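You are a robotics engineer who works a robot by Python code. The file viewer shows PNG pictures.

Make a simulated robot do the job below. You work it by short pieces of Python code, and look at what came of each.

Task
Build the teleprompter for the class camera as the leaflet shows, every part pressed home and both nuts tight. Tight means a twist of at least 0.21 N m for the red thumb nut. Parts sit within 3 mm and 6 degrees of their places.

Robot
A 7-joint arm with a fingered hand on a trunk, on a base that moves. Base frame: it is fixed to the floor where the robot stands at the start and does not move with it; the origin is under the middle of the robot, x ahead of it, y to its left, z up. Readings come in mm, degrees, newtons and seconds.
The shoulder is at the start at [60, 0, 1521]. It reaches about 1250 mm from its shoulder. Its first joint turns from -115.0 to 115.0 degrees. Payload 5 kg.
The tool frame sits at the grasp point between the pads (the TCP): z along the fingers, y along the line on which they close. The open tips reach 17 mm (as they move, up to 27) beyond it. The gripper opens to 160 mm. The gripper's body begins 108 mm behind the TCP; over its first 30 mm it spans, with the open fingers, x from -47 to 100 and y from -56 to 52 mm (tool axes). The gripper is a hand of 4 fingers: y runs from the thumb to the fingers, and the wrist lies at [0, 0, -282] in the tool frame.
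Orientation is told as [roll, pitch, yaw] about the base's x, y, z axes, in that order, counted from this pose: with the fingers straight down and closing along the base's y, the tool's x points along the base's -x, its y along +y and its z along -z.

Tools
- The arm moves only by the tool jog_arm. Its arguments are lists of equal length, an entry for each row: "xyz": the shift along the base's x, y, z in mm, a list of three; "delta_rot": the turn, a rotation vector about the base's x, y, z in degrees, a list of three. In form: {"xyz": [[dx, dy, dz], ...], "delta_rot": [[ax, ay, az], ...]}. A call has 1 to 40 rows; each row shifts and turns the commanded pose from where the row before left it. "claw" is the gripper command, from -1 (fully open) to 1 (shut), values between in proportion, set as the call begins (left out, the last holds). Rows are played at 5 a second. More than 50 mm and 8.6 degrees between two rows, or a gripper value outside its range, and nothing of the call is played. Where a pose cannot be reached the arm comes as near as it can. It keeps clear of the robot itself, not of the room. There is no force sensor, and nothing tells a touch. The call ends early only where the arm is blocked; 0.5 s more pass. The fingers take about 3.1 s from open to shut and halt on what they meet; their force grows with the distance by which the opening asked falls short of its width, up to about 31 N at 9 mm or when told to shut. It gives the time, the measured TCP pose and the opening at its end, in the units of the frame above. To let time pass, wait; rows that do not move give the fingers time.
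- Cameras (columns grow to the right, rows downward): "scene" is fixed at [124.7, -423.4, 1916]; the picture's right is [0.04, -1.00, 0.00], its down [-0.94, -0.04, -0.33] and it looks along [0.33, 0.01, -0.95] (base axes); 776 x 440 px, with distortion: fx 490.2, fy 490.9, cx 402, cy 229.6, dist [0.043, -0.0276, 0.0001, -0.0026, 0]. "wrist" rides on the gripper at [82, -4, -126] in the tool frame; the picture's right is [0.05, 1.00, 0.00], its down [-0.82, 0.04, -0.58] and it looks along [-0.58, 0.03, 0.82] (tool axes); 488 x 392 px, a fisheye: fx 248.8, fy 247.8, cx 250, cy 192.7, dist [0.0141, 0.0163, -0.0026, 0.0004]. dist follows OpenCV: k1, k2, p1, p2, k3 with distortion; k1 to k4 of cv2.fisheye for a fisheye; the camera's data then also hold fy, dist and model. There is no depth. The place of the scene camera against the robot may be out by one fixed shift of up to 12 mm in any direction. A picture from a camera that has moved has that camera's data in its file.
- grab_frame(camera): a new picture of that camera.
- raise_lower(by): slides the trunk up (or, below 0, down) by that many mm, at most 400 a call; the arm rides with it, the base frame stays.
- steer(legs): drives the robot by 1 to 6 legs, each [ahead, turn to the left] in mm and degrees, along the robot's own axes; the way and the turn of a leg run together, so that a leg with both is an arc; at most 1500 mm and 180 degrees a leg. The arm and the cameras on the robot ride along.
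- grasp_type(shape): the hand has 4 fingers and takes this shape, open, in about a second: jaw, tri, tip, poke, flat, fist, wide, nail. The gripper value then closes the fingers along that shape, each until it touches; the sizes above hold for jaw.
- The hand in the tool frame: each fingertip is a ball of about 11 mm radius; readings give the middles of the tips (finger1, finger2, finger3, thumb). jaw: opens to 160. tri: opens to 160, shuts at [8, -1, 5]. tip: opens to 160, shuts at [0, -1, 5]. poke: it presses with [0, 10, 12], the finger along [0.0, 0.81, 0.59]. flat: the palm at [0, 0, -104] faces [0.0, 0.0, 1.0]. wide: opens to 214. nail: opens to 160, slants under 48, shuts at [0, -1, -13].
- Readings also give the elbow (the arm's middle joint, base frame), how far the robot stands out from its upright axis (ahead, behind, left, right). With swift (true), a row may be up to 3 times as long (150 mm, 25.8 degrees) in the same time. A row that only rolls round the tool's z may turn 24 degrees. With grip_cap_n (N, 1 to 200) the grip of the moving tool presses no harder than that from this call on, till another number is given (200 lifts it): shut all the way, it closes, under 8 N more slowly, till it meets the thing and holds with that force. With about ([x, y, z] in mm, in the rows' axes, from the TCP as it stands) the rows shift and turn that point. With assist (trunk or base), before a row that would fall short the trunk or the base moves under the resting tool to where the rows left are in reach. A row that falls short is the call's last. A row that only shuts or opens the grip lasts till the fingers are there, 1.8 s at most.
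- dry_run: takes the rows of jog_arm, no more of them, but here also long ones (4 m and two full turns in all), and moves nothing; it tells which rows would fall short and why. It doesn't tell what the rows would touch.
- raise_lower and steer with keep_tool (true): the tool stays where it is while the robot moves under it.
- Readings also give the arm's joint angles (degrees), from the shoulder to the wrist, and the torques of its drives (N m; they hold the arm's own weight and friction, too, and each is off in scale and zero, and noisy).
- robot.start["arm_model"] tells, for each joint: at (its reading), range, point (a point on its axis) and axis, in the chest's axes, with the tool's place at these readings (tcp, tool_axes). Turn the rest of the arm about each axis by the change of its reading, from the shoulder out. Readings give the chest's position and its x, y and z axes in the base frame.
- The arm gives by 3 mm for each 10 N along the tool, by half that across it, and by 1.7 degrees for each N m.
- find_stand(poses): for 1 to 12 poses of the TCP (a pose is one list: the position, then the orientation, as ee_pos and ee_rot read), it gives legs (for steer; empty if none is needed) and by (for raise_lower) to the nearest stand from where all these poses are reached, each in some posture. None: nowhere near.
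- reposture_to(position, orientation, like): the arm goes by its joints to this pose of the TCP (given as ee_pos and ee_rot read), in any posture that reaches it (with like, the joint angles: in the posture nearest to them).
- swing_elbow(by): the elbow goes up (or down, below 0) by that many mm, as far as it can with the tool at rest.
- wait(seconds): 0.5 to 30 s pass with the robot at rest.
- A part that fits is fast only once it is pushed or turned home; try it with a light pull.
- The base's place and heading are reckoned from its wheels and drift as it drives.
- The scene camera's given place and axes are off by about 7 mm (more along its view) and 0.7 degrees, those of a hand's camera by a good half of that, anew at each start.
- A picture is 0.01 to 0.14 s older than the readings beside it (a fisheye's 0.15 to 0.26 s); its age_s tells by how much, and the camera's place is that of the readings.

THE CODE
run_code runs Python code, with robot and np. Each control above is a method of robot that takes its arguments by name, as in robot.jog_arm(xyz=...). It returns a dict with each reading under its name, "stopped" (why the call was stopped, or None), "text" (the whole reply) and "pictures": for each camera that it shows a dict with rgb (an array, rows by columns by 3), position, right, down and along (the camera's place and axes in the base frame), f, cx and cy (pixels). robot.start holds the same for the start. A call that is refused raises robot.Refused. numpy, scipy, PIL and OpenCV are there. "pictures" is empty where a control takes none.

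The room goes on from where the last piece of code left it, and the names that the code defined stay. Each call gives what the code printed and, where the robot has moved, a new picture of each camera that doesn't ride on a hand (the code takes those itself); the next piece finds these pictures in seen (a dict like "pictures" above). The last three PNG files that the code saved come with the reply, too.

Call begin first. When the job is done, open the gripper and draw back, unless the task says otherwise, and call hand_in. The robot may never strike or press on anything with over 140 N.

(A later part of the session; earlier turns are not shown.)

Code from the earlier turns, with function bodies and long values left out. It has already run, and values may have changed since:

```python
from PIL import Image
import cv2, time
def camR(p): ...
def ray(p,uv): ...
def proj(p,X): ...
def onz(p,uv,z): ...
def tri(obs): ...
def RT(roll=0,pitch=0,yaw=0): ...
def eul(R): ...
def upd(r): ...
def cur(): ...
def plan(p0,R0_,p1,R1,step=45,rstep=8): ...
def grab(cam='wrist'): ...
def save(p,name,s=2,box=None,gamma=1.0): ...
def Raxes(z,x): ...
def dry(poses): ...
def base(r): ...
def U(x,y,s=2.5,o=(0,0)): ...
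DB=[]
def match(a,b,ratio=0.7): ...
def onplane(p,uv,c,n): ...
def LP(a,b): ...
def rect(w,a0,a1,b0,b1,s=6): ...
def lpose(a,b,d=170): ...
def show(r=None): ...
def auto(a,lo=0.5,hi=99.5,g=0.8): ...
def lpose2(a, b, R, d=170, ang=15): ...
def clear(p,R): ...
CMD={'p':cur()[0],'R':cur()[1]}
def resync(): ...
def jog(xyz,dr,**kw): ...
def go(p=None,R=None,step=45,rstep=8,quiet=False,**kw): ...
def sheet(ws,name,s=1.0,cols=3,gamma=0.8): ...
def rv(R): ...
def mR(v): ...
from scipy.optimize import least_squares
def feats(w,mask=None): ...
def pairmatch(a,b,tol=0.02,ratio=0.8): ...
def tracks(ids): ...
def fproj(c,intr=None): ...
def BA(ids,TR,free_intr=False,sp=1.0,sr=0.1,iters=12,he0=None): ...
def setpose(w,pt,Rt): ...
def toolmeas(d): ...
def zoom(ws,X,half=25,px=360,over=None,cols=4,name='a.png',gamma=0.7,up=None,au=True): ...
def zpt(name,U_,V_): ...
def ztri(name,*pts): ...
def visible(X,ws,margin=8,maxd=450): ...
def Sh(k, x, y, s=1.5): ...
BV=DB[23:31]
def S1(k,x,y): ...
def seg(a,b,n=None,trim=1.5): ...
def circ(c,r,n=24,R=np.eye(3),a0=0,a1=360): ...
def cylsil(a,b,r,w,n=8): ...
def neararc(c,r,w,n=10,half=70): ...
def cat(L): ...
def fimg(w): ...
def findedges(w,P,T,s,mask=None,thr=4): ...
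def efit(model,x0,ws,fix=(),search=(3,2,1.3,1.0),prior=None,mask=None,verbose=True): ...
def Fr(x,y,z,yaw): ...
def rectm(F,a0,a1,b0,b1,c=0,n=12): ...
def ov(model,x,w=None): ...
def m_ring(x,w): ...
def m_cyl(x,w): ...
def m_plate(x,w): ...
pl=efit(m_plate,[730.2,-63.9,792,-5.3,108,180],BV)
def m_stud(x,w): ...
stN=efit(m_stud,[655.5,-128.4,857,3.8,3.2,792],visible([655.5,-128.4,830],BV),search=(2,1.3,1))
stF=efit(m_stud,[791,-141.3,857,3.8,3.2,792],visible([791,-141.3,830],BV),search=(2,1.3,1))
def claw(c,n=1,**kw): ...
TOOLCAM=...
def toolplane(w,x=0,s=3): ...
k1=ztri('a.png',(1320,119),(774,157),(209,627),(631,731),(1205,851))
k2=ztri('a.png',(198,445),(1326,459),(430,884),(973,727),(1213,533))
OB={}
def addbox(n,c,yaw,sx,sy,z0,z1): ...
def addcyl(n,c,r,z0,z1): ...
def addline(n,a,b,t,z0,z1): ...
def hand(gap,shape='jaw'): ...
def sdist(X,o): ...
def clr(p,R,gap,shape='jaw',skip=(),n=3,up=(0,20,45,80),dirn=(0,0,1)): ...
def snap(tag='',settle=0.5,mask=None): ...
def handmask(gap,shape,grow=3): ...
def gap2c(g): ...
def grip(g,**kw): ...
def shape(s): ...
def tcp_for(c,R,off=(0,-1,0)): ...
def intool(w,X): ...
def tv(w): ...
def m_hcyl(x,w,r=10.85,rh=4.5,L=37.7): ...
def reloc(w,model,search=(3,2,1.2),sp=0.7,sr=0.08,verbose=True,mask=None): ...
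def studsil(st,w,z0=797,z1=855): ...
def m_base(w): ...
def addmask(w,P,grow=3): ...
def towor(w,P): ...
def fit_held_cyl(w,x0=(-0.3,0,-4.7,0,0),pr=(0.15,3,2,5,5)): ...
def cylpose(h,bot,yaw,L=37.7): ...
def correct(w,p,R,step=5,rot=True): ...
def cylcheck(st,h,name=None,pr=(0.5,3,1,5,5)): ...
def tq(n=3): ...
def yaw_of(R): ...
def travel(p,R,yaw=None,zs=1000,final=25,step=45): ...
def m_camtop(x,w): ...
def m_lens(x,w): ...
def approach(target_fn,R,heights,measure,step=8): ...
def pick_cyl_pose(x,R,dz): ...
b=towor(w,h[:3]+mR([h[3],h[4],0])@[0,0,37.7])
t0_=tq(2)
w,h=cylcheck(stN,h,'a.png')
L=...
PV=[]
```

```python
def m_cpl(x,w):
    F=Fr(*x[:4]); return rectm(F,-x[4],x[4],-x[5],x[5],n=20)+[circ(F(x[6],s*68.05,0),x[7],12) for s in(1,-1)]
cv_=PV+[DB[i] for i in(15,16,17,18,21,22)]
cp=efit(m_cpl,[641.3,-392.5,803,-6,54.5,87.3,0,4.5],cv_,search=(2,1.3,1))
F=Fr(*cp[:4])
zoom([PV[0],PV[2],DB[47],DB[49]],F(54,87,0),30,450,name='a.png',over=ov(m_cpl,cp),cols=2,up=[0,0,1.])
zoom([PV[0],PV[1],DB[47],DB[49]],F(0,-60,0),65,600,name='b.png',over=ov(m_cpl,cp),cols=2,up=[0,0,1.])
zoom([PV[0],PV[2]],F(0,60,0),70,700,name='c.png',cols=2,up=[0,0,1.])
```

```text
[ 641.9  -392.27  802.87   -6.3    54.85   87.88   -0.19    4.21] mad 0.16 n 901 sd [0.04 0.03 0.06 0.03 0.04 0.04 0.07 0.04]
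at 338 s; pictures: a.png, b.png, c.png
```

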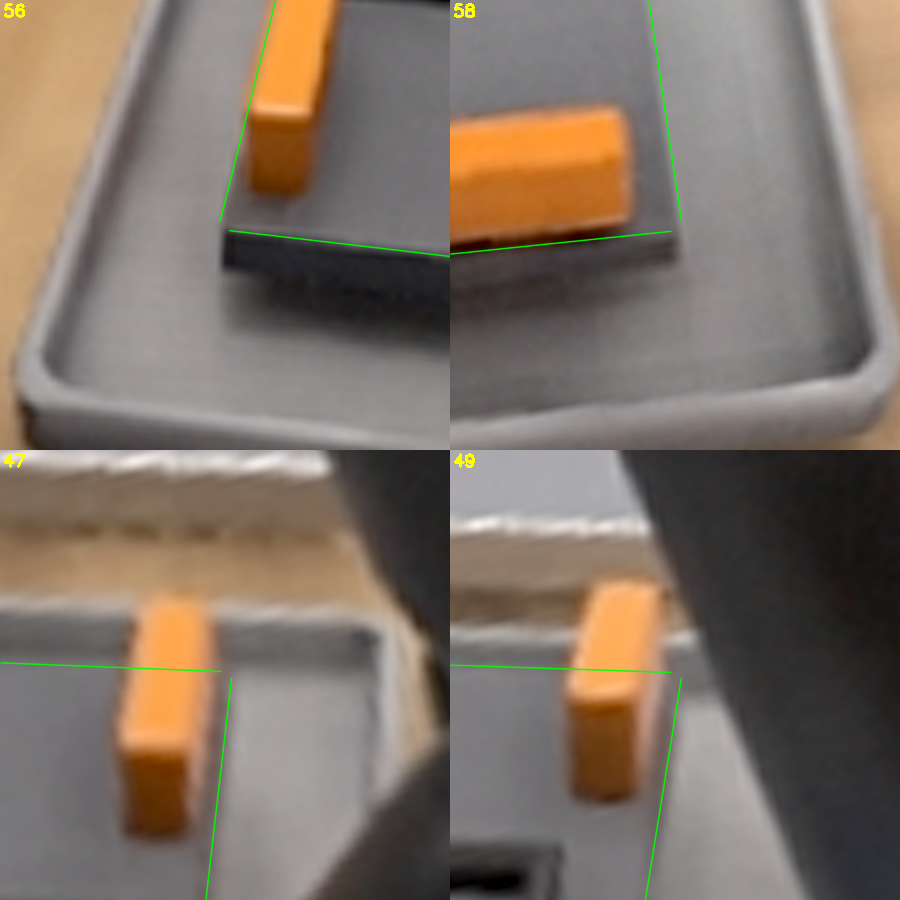

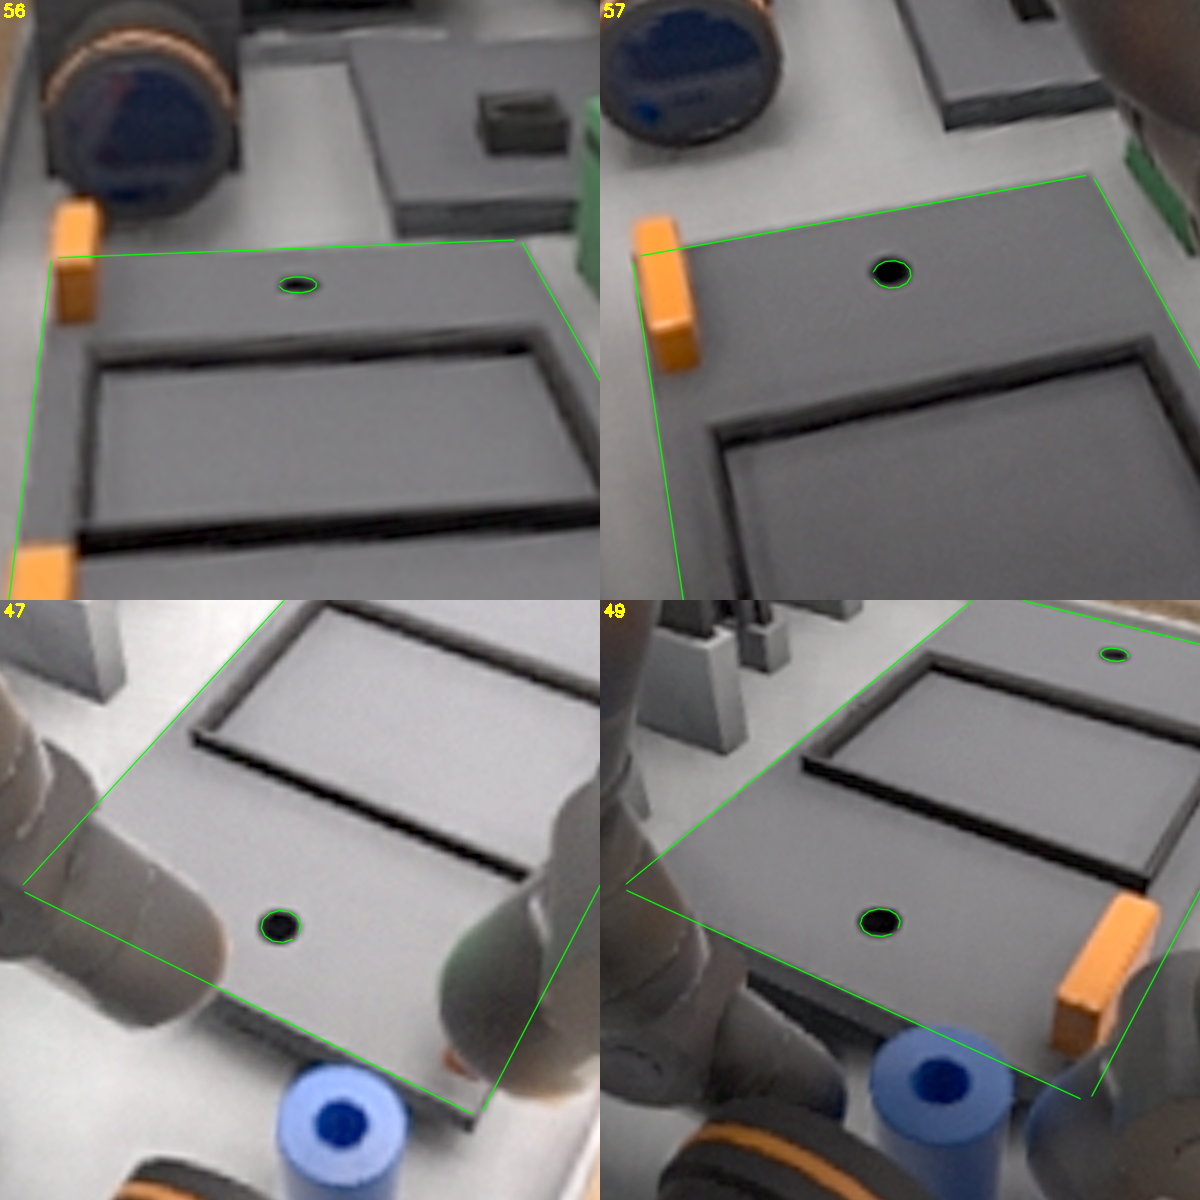

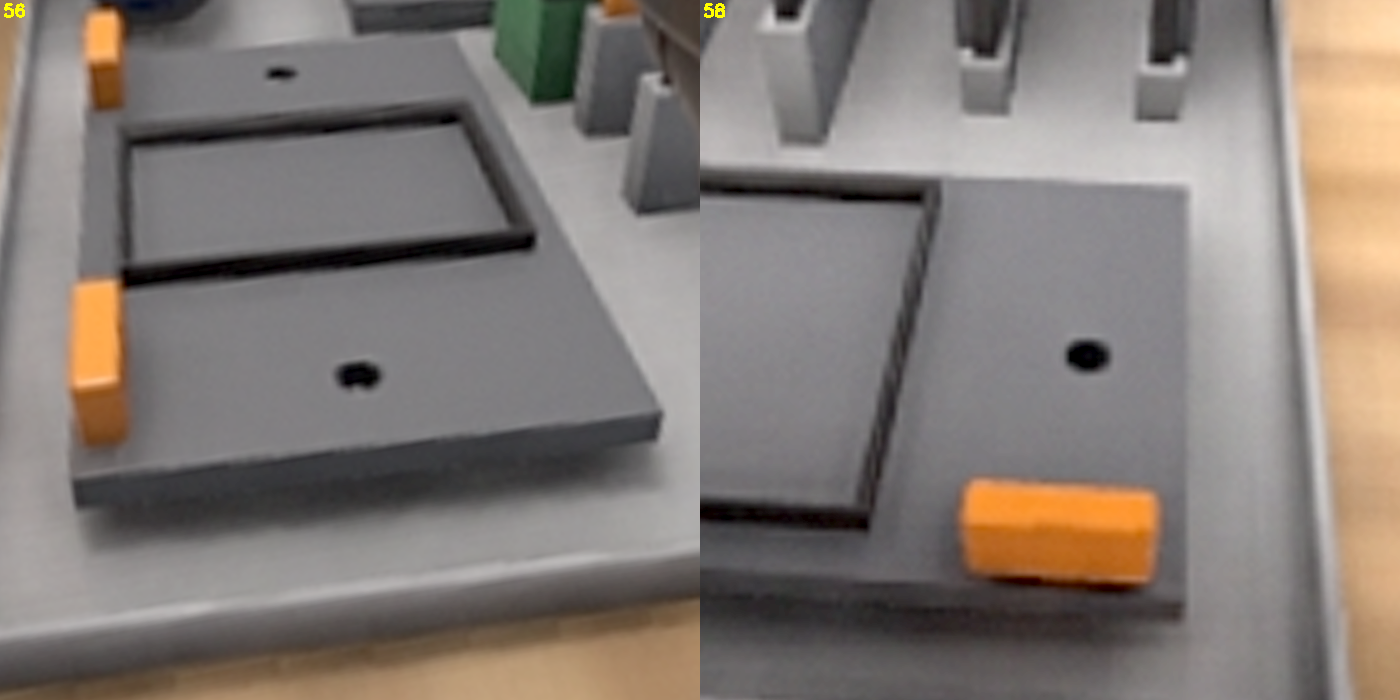

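```python
zoom([PV[1],PV[3],DB[15],PV[0]],F(70,20,-7),30,450,name='a.png',cols=4,over=[[F(a,-20,z-802.87),F(a,60,z-802.87)] for a,z in((74.85,795),(79.85,795))])
def m_rim(x,w): return [seg(F(x[0],-40,x[1]),F(x[0],90,x[1]),20),seg(F(x[2],-40,x[1]),F(x[2],90,x[1]),20)]
rim=efit(m_rim,[75,-8,78],[PV[1],PV[3],DB[15],PV[0],PV[2],DB[18]],search=(1.5,1))
zoom([PV[1],PV[3],DB[15],PV[0]],F(70,20,-7),30,450,name='b.png',cols=4,over=ov(m_rim,rim))
```

```text
[75.11 -8.56 78.  ] mad 0.22 n 223 sd [0.05 0.12 0.07]
at 338 s; pictures: a.png, b.png
```

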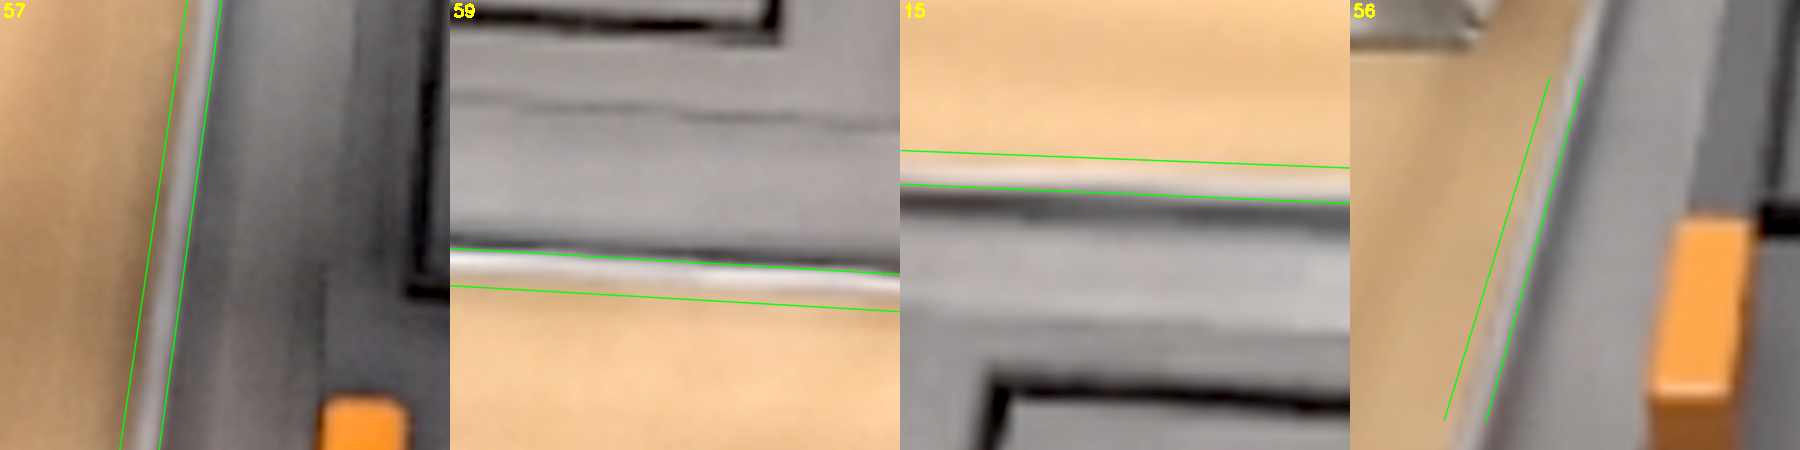

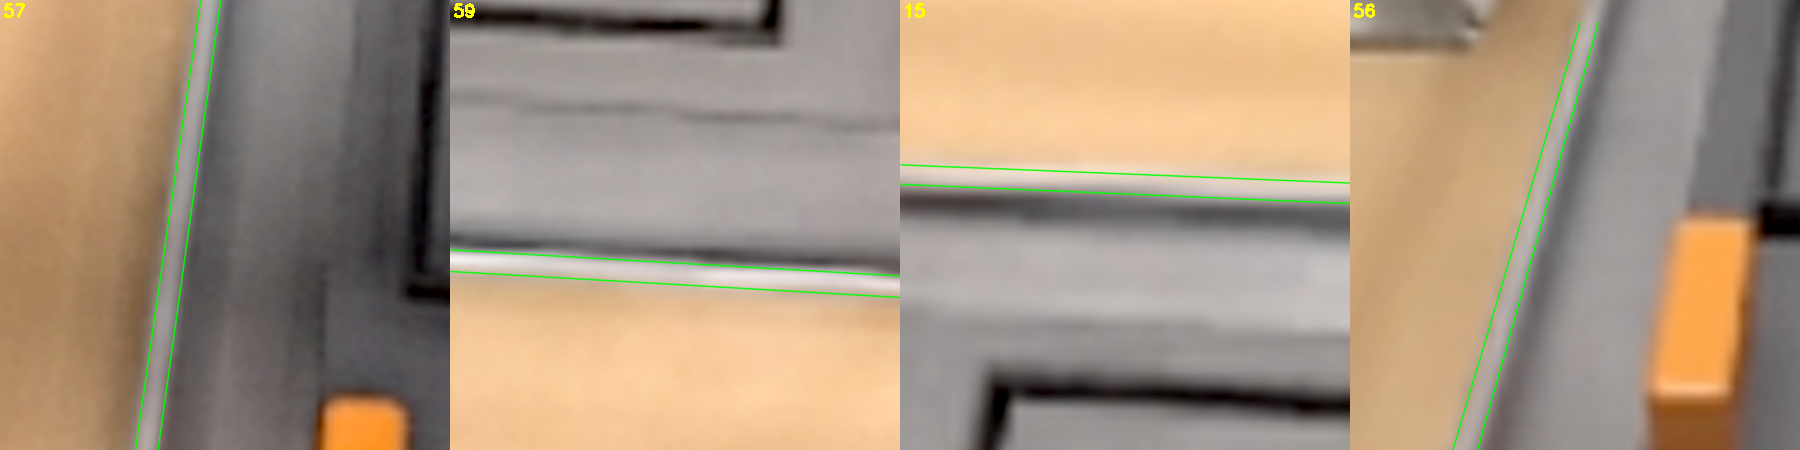

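```python
grip(116)
Rg=RT(1.3,0,-96.3)
def cpl_pick(cp,dz):
    F=Fr(*cp[:4]); R=RT(1.3,0,cp[3]-90)
    fing=F(55+10.0,4,0); fing[2]=800.6+dz      # middle fingertip centre
    return fing-R@np.array([0,58+10.3,6]),R
p,R=cpl_pick(cp,0); print(p,clr(p,R,116,'jaw',n=6))
p,R=cpl_pick(cp,50); travel(p,R,yaw=-96.3,zs=960); w=snap(); print(w['tips'])
reloc(w,lambda w:m_cpl(cp,w)); print(w['tp']-p)
p,R=cpl_pick(cp,18); correct(w,p,R,step=8); w=snap(); reloc(w,lambda w:m_cpl(cp,w)); print(w['tp']-p,rv(w['tR']@R.T))
save(w,'a.png',2.5,gamma=0.7)
```

```text
gap 114.5 tips [[30.0, 68.0, 7.4], [-0.2, 67.5, 5.5], [-29.9, 68.0, 6.9], [-0.2, -69.8, 4.8]]
[ 638.94 -387.92  805.05] [(-2.6, 'rim0'), (-0.1, 'cplate'), (3.0, 'table'), (4.3, 'back'), (9.0, 'tab1'), (16.1, 'tab2')]
t 344.3 pos [639.5, -391.0, 855.3] rot [1.5, 0.2, -96.4] gap 114.5 stop None q [-13.6, 53.0, -4.4, 102.7, 10.5, 23.3, -27.1] elb [428.2, -276.2, 1537.1]
[[ 30.   68.    7.4]
 [  0.2  69.    6.2]
 [-29.9  68.    6.9]
 [  0.  -70.8   4.8]]
reloc [-0.71  0.81  0.05 -0.04  0.01 -0.02] mad 0.20 n 93 true-cmd [-1.16 -1.35  0.39] [ 0.17 -0.35 -0.05]
[-1.16 -1.35  0.39]
reloc [-0.35  0.67 -0.56 -0.02  0.02 -0.03] mad 0.18 n 89 true-cmd [-1.18 -0.99  0.55] [ 0.26 -0.19 -0.16]
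[-0.01  0.36  0.16] [ 0.09  0.16 -0.11]
at 347 s; pictures: scene, a.png
```

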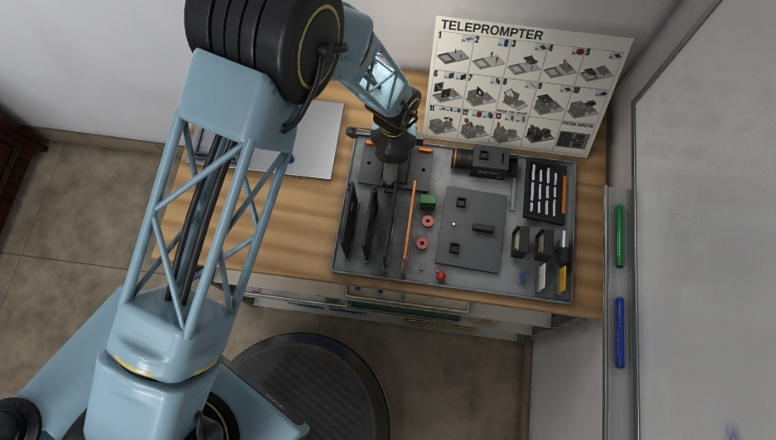

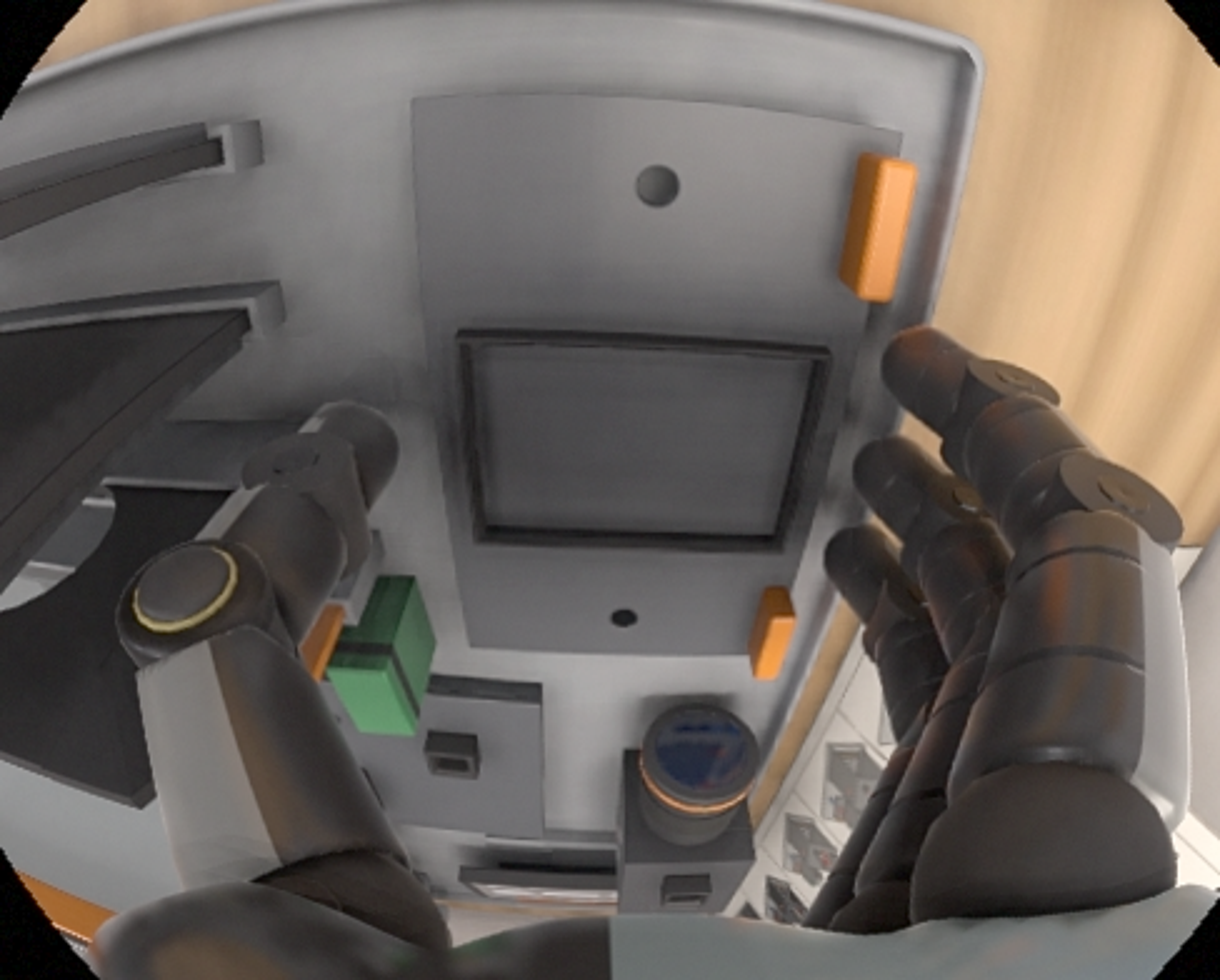

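```python
def ontool(uv,x): return onplane(TOOLCAM,uv,np.array([x,0,0.]),np.array([1.,0,0]))
print('hub',ontool(U(183,590),14),'outer',ontool(U(118,610),10),'hub2',ontool(U(295,458),12),'outer2',ontool(U(243,468),10))
print('back panel top end in tool',intool(w,k1), intool(w,[k1[0],k1[1],850]))
def m_pan(x,w):
    F=Fr(*x[:4]); return rectm(F,-x[4],x[4],-x[5],x[5],n=14)
pv=[DB[i] for i in(14,15,16,17,18,22)]+PV[2:]
bk=efit(m_pan,[*((k1+k2)/2),-6.1,85,3],pv,search=(1.5,1))
Fk=Fr(*bk[:4]); print(intool(w,Fk(bk[4],3,0)))
zoom([w],Fk(bk[4],3,-40),70,600,name='a.png',over=[[Fk(bk[4],s,0),Fk(bk[4],s,-100)] for s in(3,-3)])
```

```text
hub [ 14.   -75.44 -61.12] outer [ 10.   -91.12 -64.83] hub2 [ 12.   -73.5  -17.08] outer2 [ 10.   -87.14 -19.08]
back panel top end in tool [-14.95 -87.23 -86.03] [-15.02 -88.37 -28.56]
[ 464.47 -383.66  910.68   -6.22   84.35    2.47] mad 0.20 n 282 sd [0.06 0.05 0.14 0.06 0.06 0.05]
[-12.22 -87.72 -89.23]
at 347 s; pictures: a.png
```

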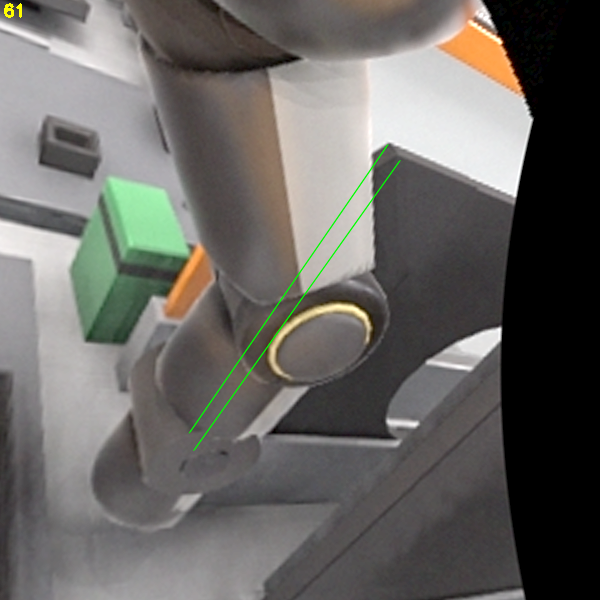

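```python
def cpl_pick(cp,dz):
    F=Fr(*cp[:4]); R=RT(1.3,0,cp[3]-90)
    fing=F(55+10.0,8,0); fing[2]=800.6+dz
    return fing-R@np.array([0,58+10.3,6]),R
p,R=cpl_pick(cp,18); correct(w,p,R,step=3)
go(CMD['p']-[0,0,18],step=2.5); w=snap(); print(w['tips'],w['tp']-w['cmd_p'])
cp2=efit(m_cpl,cp,[w],fix=(2,4,5,6,7)); print(w['tp']-cpl_pick(cp2,0)[0])
print([towor(w,t)[2] for t in w['tips']])
save(w,'a.png',2.5,gamma=0.7)
```

```text
t 349.0 pos [639.6, -385.4, 805.9] rot [1.2, 0.2, -96.3] gap 114.7 stop None q [-13.7, 58.1, -3.8, 100.6, 10.4, 20.6, -26.7] elb [452.3, -281.8, 1500.1]
[[ 30.   68.    7.4]
 [ -0.3  67.9   6.2]
 [-29.9  68.    6.9]
 [  0.  -70.8   4.8]] [-1.41 -2.22  1.3 ]
[ 642.02 -392.82  802.87   -6.18   54.85   87.88   -0.19    4.21] mad 0.23 n 84 sd [0.08 0.06 0.06]
[-0.34 -0.67  0.75]
[np.float64(800.0628594513566), np.float64(801.2430601669342), np.float64(800.5290550183662), np.float64(799.2839847654608)]
at 350 s; pictures: scene, a.png
```

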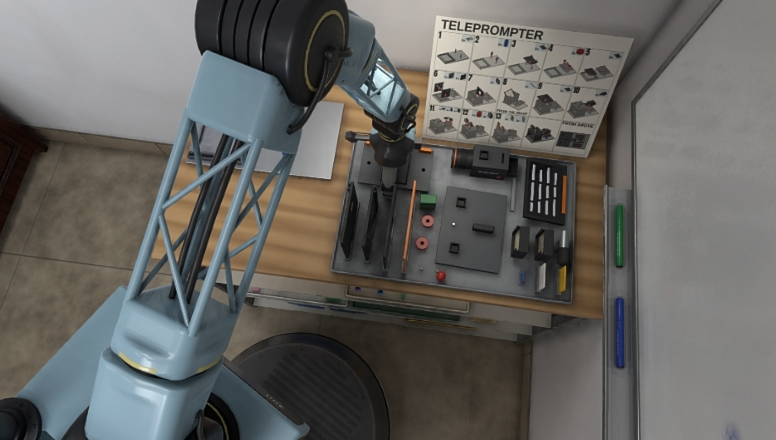

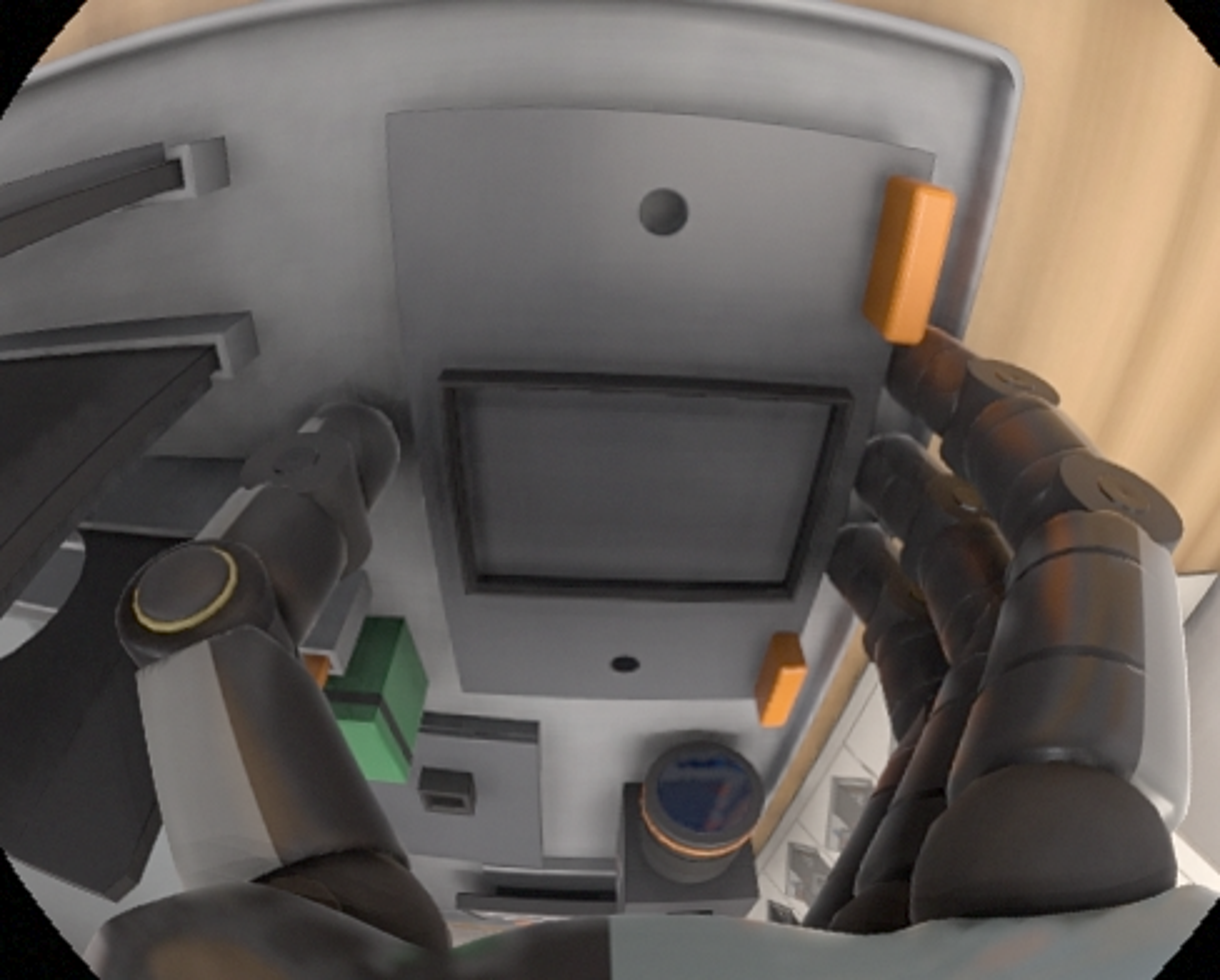

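```python
r=jog([[0,0,0],[0,0,0],[0,0,-0.6],[0,0,-0.6],[0,0,0],[0,0,0]],[[0,0,0]]*6,claw=gap2c(103)); print(r['finger_gap'],r['fingertips'])
w=snap(); print(w['gap'],w['tips'])
def Fo(x):
    R=mR(x[3:6]); o=np.array(x[:3]); return (lambda a,b,c=0:o+R@np.array([a,b,c],float)),R
class Held:
    """object model in its own frame; pose in the tool frame"""
    def __init__(s,model,p,R): s.model=model; s.p=np.array(p,float); s.R=R
    def curves(s,p,R,w):
        cam=R.T@(w['position']-p)
        return [(P@R.T+p,T@R.T) for P,T in s.model({'position':cam})]
    def fit(s,w,prior=(2,2,2,3,3,3),search=(3,2,1.2,1),mask=None,verbose=True):
        t=tv(w)
        x=efit(lambda x,w_:s.curves(s.p+x[:3],mR(x[3:])@s.R,w_),np.zeros(6),[t],prior=prior,search=search,mask=mask,verbose=verbose)
        s.p=s.p+x[:3]; s.R=mR(x[3:])@s.R; return x
    def world(s,w): return w['tp']+w['tR']@s.p,w['tR']@s.R
    def toolpose(s,p,R): Rt=R@s.R.T; return np.array(p)-Rt@s.p,Rt
    def over(s,w,col=(255,0,0)): return [(P,col) for P,T in s.curves(*s.world(w),w)]
    def pts(s,w): return cat(s.curves(*s.world(w),w))[0]
def held_from(model,w,p,R): return Held(model,intool(w,p),w['tR'].T@R)
F0=lambda a,b,c=0:np.array([a,b,c],float)
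def o_cpl(w): return rectm(F0,-54.85,54.85,-87.9,87.9,n=20)+[circ([-0.2,s*68.05,0],4.3,16) for s in(1,-1)]
H=held_from(o_cpl,w,cp2[:3],mR([0,0,cp2[3]])); H.fit(w,search=(6,3,2,1)); print(H.p,rv(H.world(w)[1]))
go(CMD['p']+[0,0,8],step=2); w=snap(); H.fit(w); print(H.p,rv(H.world(w)[1]),w['gap'],w['tips'])
def overlay(w,name,over,s=2.5,gamma=0.7,box=None):
    im=cv2.resize((255*(w['rgb']/255.)**gamma).astype(np.uint8),None,fx=s,fy=s,interpolation=cv2.INTER_CUBIC)
    for pl_ in over:
        col=(0,255,0)
        if isinstance(pl_,tuple): pl_,col=pl_
        pl_=np.array(pl_,float)
        if len(pl_)==2: pl_=np.linspace(pl_[0],pl_[1],12)
        q=(proj(w,pl_)+0.5)*s-0.5; cv2.polylines(im,[np.round(q*16).astype(np.int32)],False,col,1,cv2.LINE_AA,4)
    if box: im=im[int(box[1]*s):int(box[3]*s),int(box[0]*s):int(box[2]*s)]
    Image.fromarray(im).save(name)
overlay(w,'a.png',H.over(w))
```

```text
104.6 [[30.0, 63.5, 6.1], [0.3, 63.1, 6.1], [-30.4, 63.8, 5.9], [0.0, -65.8, 4.4]]
105.2 [[ 29.6  62.7   6.2]
 [  0.3  63.1   6.1]
 [-30.6  63.3   5.9]
 [  0.  -65.8   4.4]]
[ 0.16 -3.59 -0.31 -0.21 -0.03  0.13] mad 0.11 n 89 sd [0.06 0.08 0.16 0.16 0.12 0.06]
[-7.23 -0.05  1.22] [-0.04 -0.21 -6.32]
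t 353.5 pos [641.3, -385.4, 812.3] rot [1.2, -0.2, -96.0] gap 105.2 stop None q [-14.0, 57.4, -4.1, 100.8, 10.2, 21.0, -26.5] elb [450.8, -279.0, 1503.6]
[-0.06 -0.11  0.76  0.36  0.81 -0.04] mad 0.11 n 94 sd [0.05 0.06 0.15 0.18 0.1  0.04]
[-7.29 -0.16  1.97] [ 0.58  0.04 -5.86] 104.6 [[ 29.6  62.7   6.2]
 [  0.3  63.1   6.1]
 [-30.   63.2   7.2]
 [  0.  -65.8   4.4]]
at 354 s; pictures: scene, a.png
```

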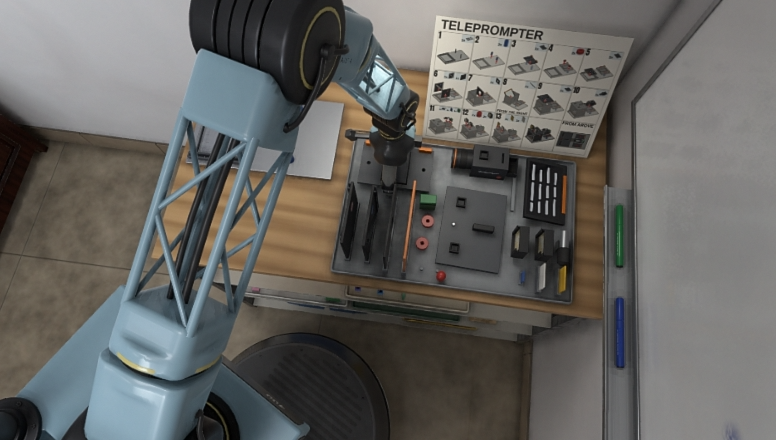

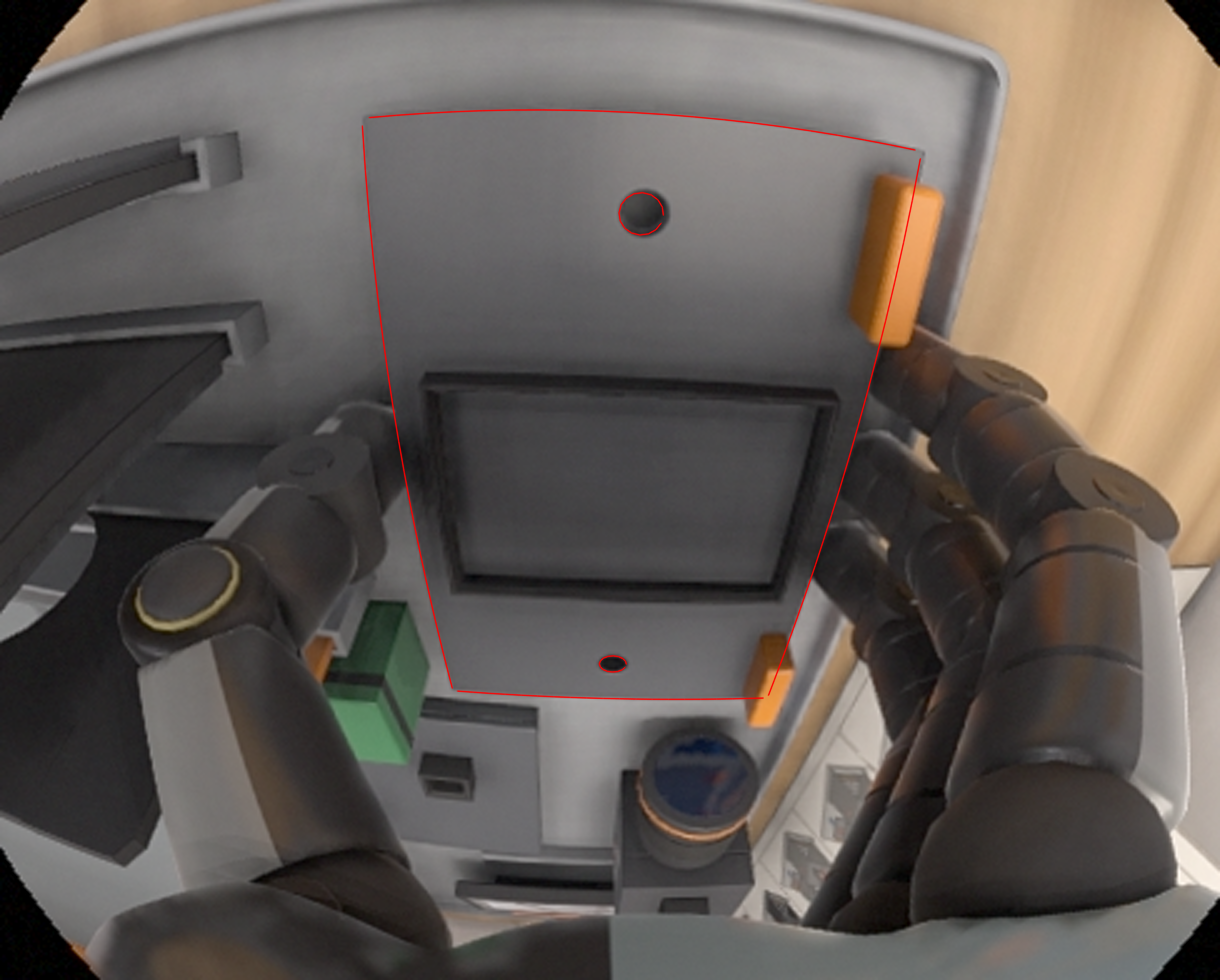

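```python
def o_cpl(w): return rectm(F0,-54.85,54.85,-87.9,87.9,n=20)+[circ([0,s*68.05,0],4.65,20) for s in(1,-1)]
H.model=o_cpl
go(CMD['p']+[6,0,30],step=8,quiet=True); go(CMD['p']+[10,0,125],step=20,quiet=True)
SC=(stN[:3]+stF[:3])/2; syaw=np.degrees(np.arctan2(*(stF-stN)[[1,0]])); print(SC,syaw)
Rp=mR([0,0,syaw-90])
p,R=H.toolpose([SC[0],SC[1],900],Rp)
go([700,-220,967],step=30,quiet=True)
travel(p,R,yaw=-185.6,zs=967,final=15,step=30); w=snap(); H.fit(w); print(H.p,w['gap'])
def m_base2(w): return m_plate(pl,w)+sum([cylsil([*s[:2],797],[*s[:2],832],10.85,w,10)+[neararc([*s[:2],795.3],10.85,w,8)] for s in(stN,stF)],[])
overlay(w,'a.png',H.over(w)+[l[0] for l in m_base2(w)])
```

```text
[ 723.2  -135.04  857.9 ] -5.588135621801157
t 363.1 pos [729.7, -138.3, 901.0] rot [1.3, -0.7, 174.4] gap 104.6 stop None q [-53.8, 55.2, -28.2, 97.0, 36.8, 38.0, 66.7] elb [452.3, 2.7, 1525.3]
[ 0.43  0.03 -0.21 -0.03  0.22  0.33] mad 0.14 n 106 sd [0.05 0.06 0.16 0.17 0.1  0.05]
[-6.86 -0.13  1.77] 104.6
at 364 s; pictures: scene, a.png
```

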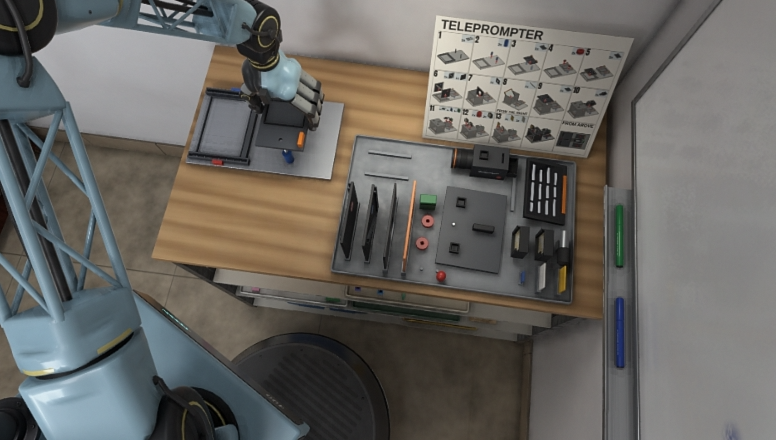

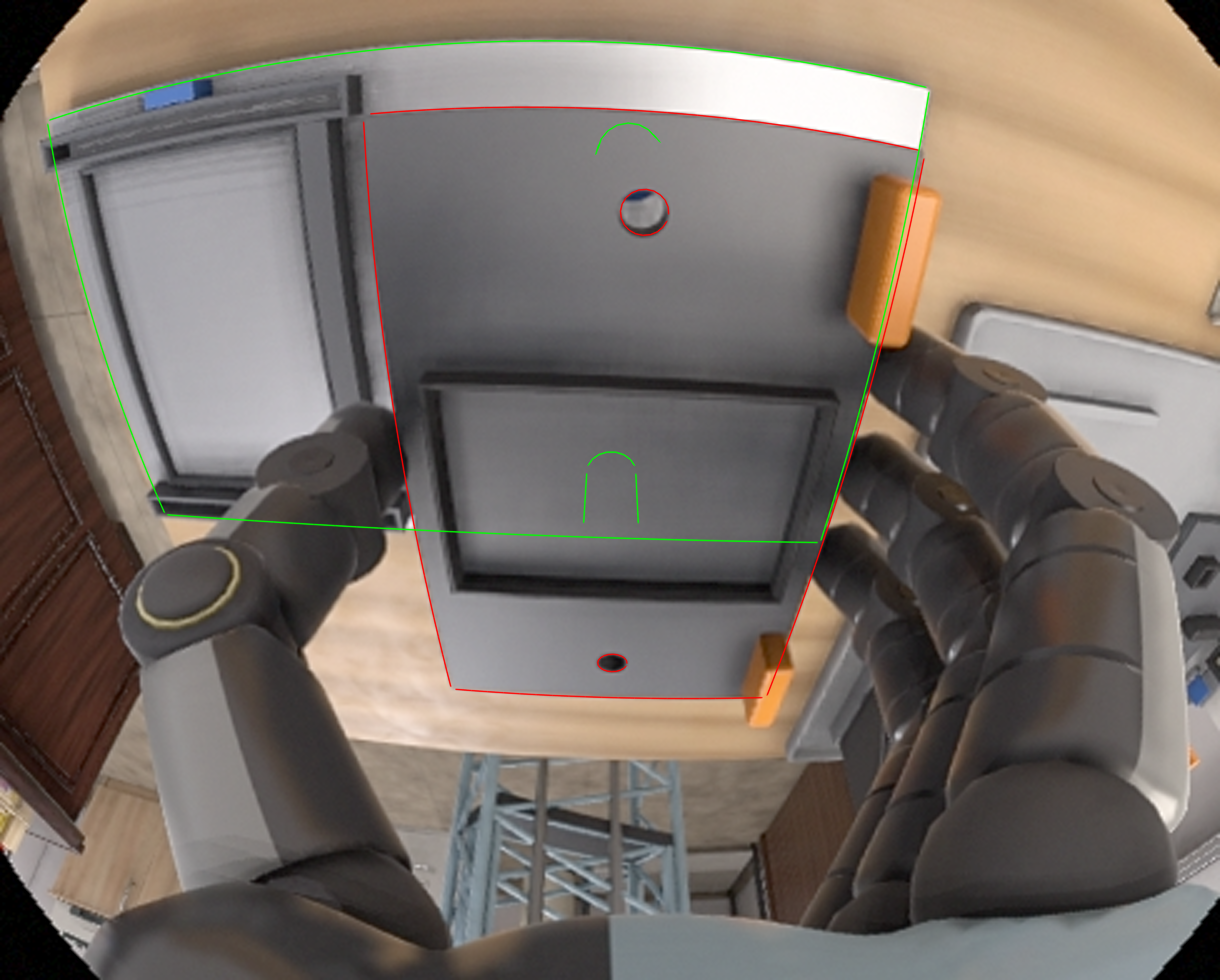

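```python
FB=Fr(pl[0],pl[1],0,pl[3]); RB=mR([0,0,pl[3]])
def toB(X): return (np.array(X)-[pl[0],pl[1],0])@RB
def ortho(w,F,a0,a1,b0,b1,z,s=4,grid=10,gamma=0.6):
    A,B=np.meshgrid(np.arange(a1,a0,-1/s),np.arange(b1,b0,-1/s),indexing='ij')
    o=F(0,0,z); X=o+A[...,None]*(F(1,0,z)-o)+B[...,None]*(F(0,1,z)-o)
    uv=proj(w,X.reshape(-1,3)).reshape(A.shape+(2,)).astype(np.float32)
    im=np.ascontiguousarray(auto(cv2.remap(w['rgb'],uv[...,0],uv[...,1],cv2.INTER_CUBIC),g=gamma))
    for a in np.arange(np.ceil(a0/grid)*grid,a1,grid):
        y=int((a1-a)*s); cv2.line(im,(0,y),(12,y),(255,0,0),1); cv2.putText(im,'%d'%a,(13,y+4),0,0.35,(255,0,0),1)
    for b in np.arange(np.ceil(b0/grid)*grid,b1,grid):
        x=int((b1-b)*s); cv2.line(im,(x,0),(x,10),(255,0,0),1); cv2.putText(im,'%d'%b,(x-10,22),0,0.35,(255,0,0),1)
    cv2.putText(im,str(w['id']),(40,45),0,0.6,(255,255,0),2)
    return im
Image.fromarray(np.hstack([ortho(DB[i],FB,-115,115,15,190,807,4) for i in(28,24)])).save('a.png')
print(toB(stN[:3]),toB(stF[:3]))
```

```text
[-68.08 -72.01 857.28] [ 68.04 -72.21 858.51]
at 364 s; pictures: a.png
```

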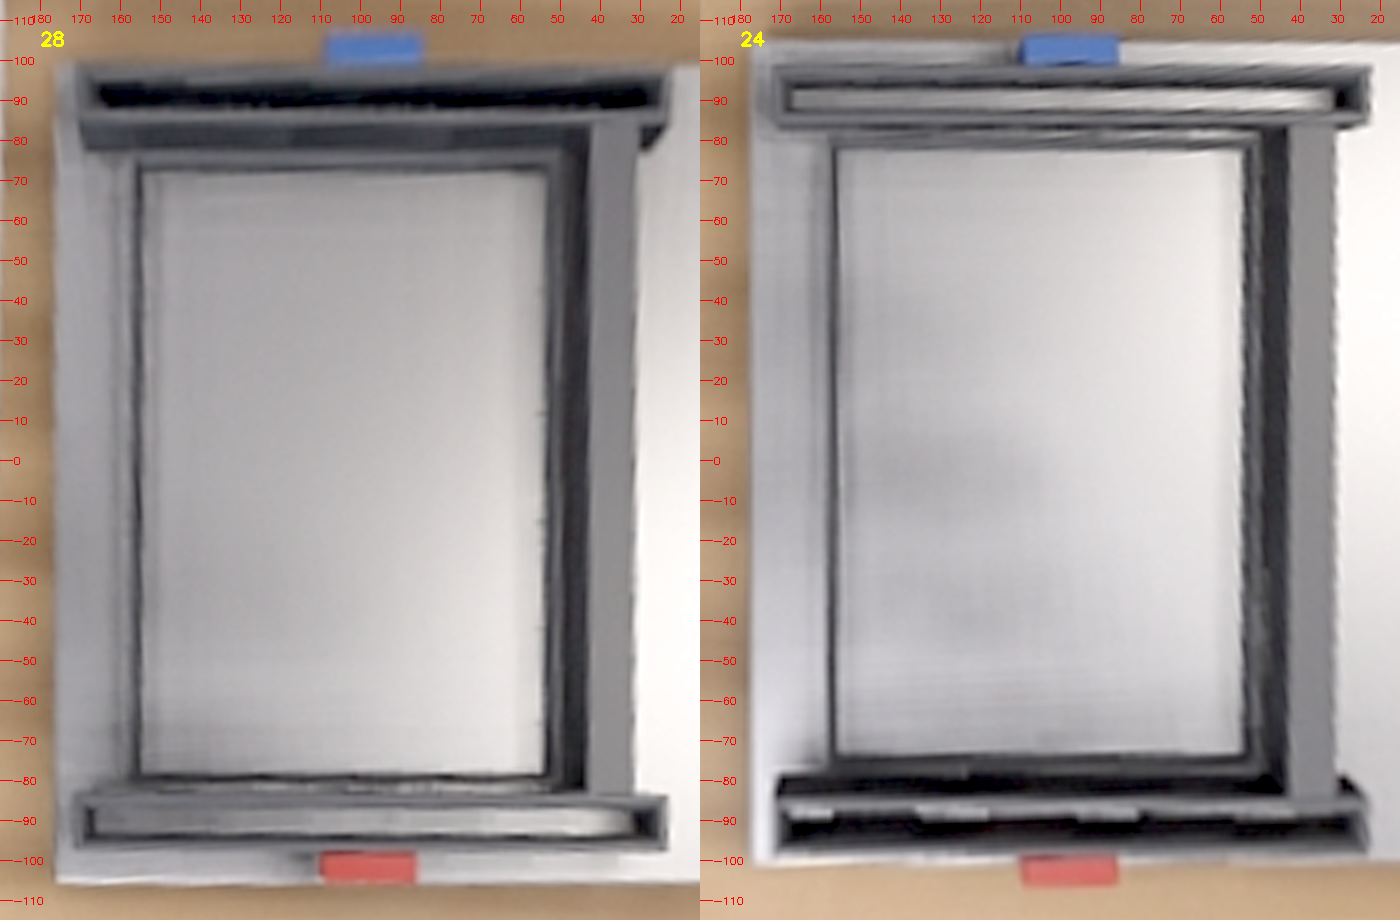

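```python
def m_slots(x,w):
    z,ao,ai,b0,b1,da,zc,c0,c1=x
    L=[]
    cam=toB(w['position'])
    for s in(1,-1):
        q=[FB(da+s*ai,b0,z),FB(da+s*ao,b0,z),FB(da+s*ao,b1,z),FB(da+s*ai,b1,z)]
        L+=[seg(q[0],q[1],5),seg(q[1],q[2],24),seg(q[2],q[3],5),seg(q[3],q[0],24)]
    L+=[seg(FB(-80,c0,zc),FB(80,c0,zc),24),seg(FB(-80,c1,zc),FB(80,c1,zc),24)]
    return L
sl=efit(m_slots,[807,98,84,23,171,0,807,31,42],BV,search=(1.5,1,0.8))
def m_mark(x,w): return rectm(FB,x[1],x[2],x[3],x[4],x[0],8)+rectm(FB,-x[2],-x[1],x[3],x[4],x[0],8)
mk=efit(m_mark,[807,98,106,85,109],BV,search=(1.5,1,0.8))
def m_base2(w): return m_plate(pl,w)+m_slots(sl,w)+m_mark(mk,w)
w['mask']=handmask(w['gap'],w['shape']); addmask(w,H.pts(w),4); reloc(w,m_base2)
overlay(w,'a.png',H.over(w)+[l[0] for l in m_base2(w)])
pp,RR=H.world(w); print(toB(pp)-toB(SC),rv(RR@Rp.T))
```

```text
[807.99  98.49  84.02  23.2  172.     0.2  805.11  30.49  42.43] mad 0.20 n 918 sd [0.16 0.07 0.05 0.11 0.15 0.02 0.18 0.06 0.08]
[809.02  98.07 105.73  85.93 109.68] mad 0.24 n 388 sd [0.13 0.1  0.08 0.06 0.07]
reloc [ 0.06 -2.91 -1.96  0.48  0.01  0.28] mad 0.36 n 189 true-cmd [-1.88 -3.57 -2.45] [0.42 0.02 0.43]
[-1.1  -3.79 39.87] [ 0.36 -0.21  0.1 ]
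at 364 s; pictures: a.png
```

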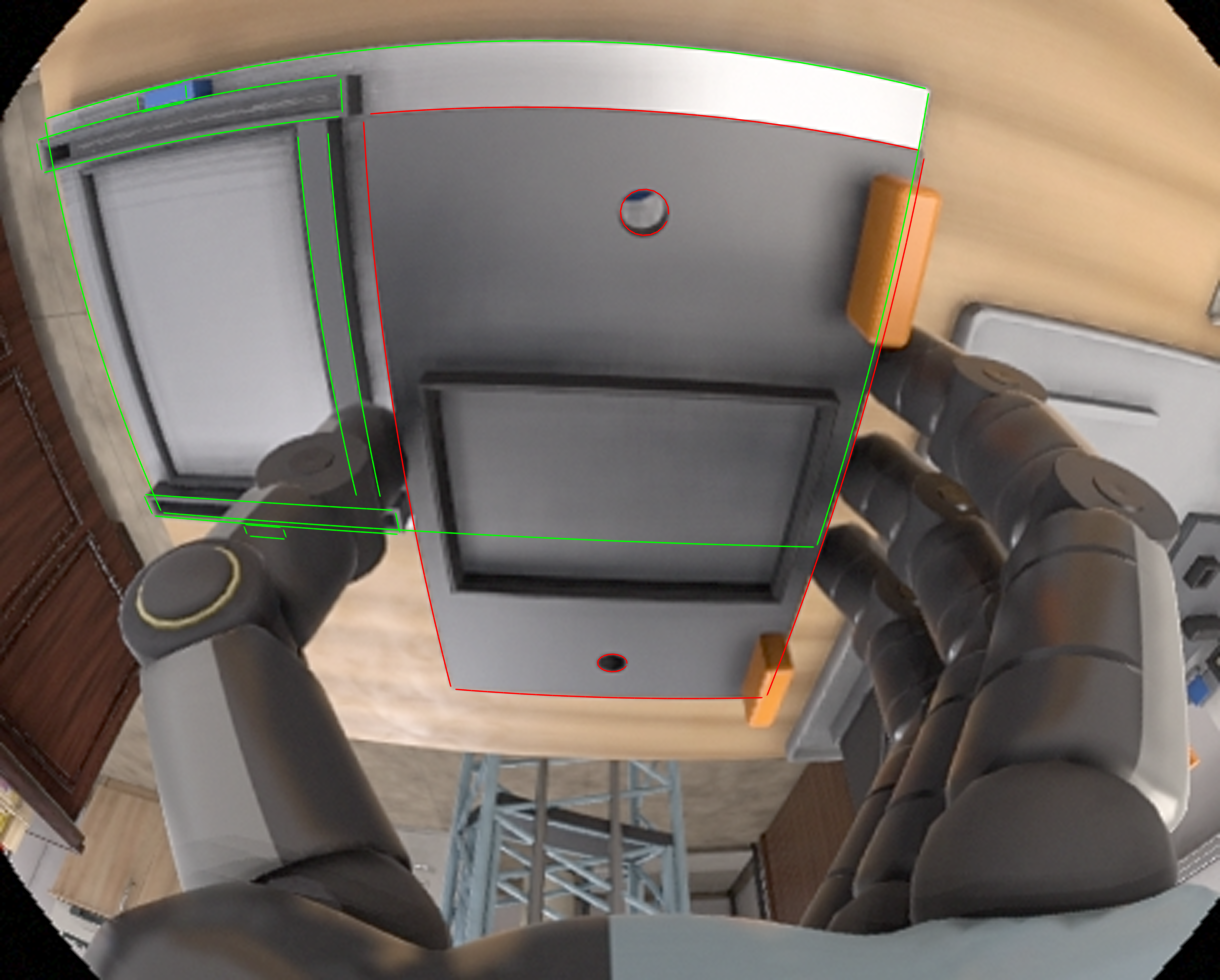

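```python
def reloc(w,model,search=(2.5,1.5,1.0),sp=0.7,sr=0.07,verbose=True,mask=None,k=5):
    p0,R0_=toolmeas(w); v=np.zeros(6)
    def setv(v): setpose(w,p0+v[:3],mR(v[3:])@R0_)
    for s in search:
        setv(v); P,T=cat(model(w)); e=findedges(w,P,T,s,mask); fs=max(0.3,s/5)
        def f(y):
            setv(y); r=((proj(w,P)-e[0])*e[1]).sum(1)*e[2]
            return np.r_[np.sign(r)*fs*np.sqrt(np.log1p((r/fs)**2)),y/np.array([sp]*3+[sr]*3)*0.3*np.array([2,2,2,k,k,k])]
        o=least_squares(f,v); v=o.x
    setv(v); nz=o.fun[:-6][np.abs(o.fun[:-6])>1e-9]
    if verbose: print('reloc',v,'mad %.2f n %d'%(np.median(np.abs(nz)),len(nz)),'true-cmd',w['tp']-w['cmd_p'],rv(w['tR']@w['cmd_R'].T))
    return v
def m_base3(w):
    z=pl[2]; return [seg(FB(107.3,-178,z),FB(107.3,60,z),30),seg(FB(-107.3,-178,z),FB(-107.3,20,z),30),seg(FB(-107,-179.1,z),FB(107,-179.1,z),30)]+m_slots(sl,w)[-2:]
reloc(w,m_base3)
p,R=H.toolpose([SC[0],SC[1],871],Rp); correct(w,p,R,step=6); w=snap(); H.fit(w); addmask(w,H.pts(w),4); reloc(w,m_base3)
pp,RR=H.world(w); print(toB(pp)-toB(SC),rv(RR@Rp.T))
zoom([w],stF[:3],14,600,name='a.png',over=H.over(w)+[circ(stF[:3],2.9)[0],circ(stF[:3]-[0,0,1],3.8)[0]])
overlay(w,'b.png',H.over(w)+[l[0] for l in m_base2(w)])
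```

```text
reloc [ 0.14 -2.01 -0.85 -0.01 -0.    0.  ] mad 0.15 n 62 true-cmd [-1.8  -2.67 -1.33] [-0.07  0.    0.15]
[ 0.01 -0.1   0.03 -0.08 -0.04 -0.07] mad 0.17 n 108 sd [0.04 0.07 0.14 0.18 0.1  0.04]
reloc [ 1.09  0.04  0.24 -0.   -0.    0.  ] mad 0.12 n 49 true-cmd [-1.3  -1.39  0.44] [-0.16 -0.19 -0.  ]
[ 0.39  1.44 14.83] [-0.17 -0.15 -0.08]
at 365 s; pictures: scene, a.png, b.png
```

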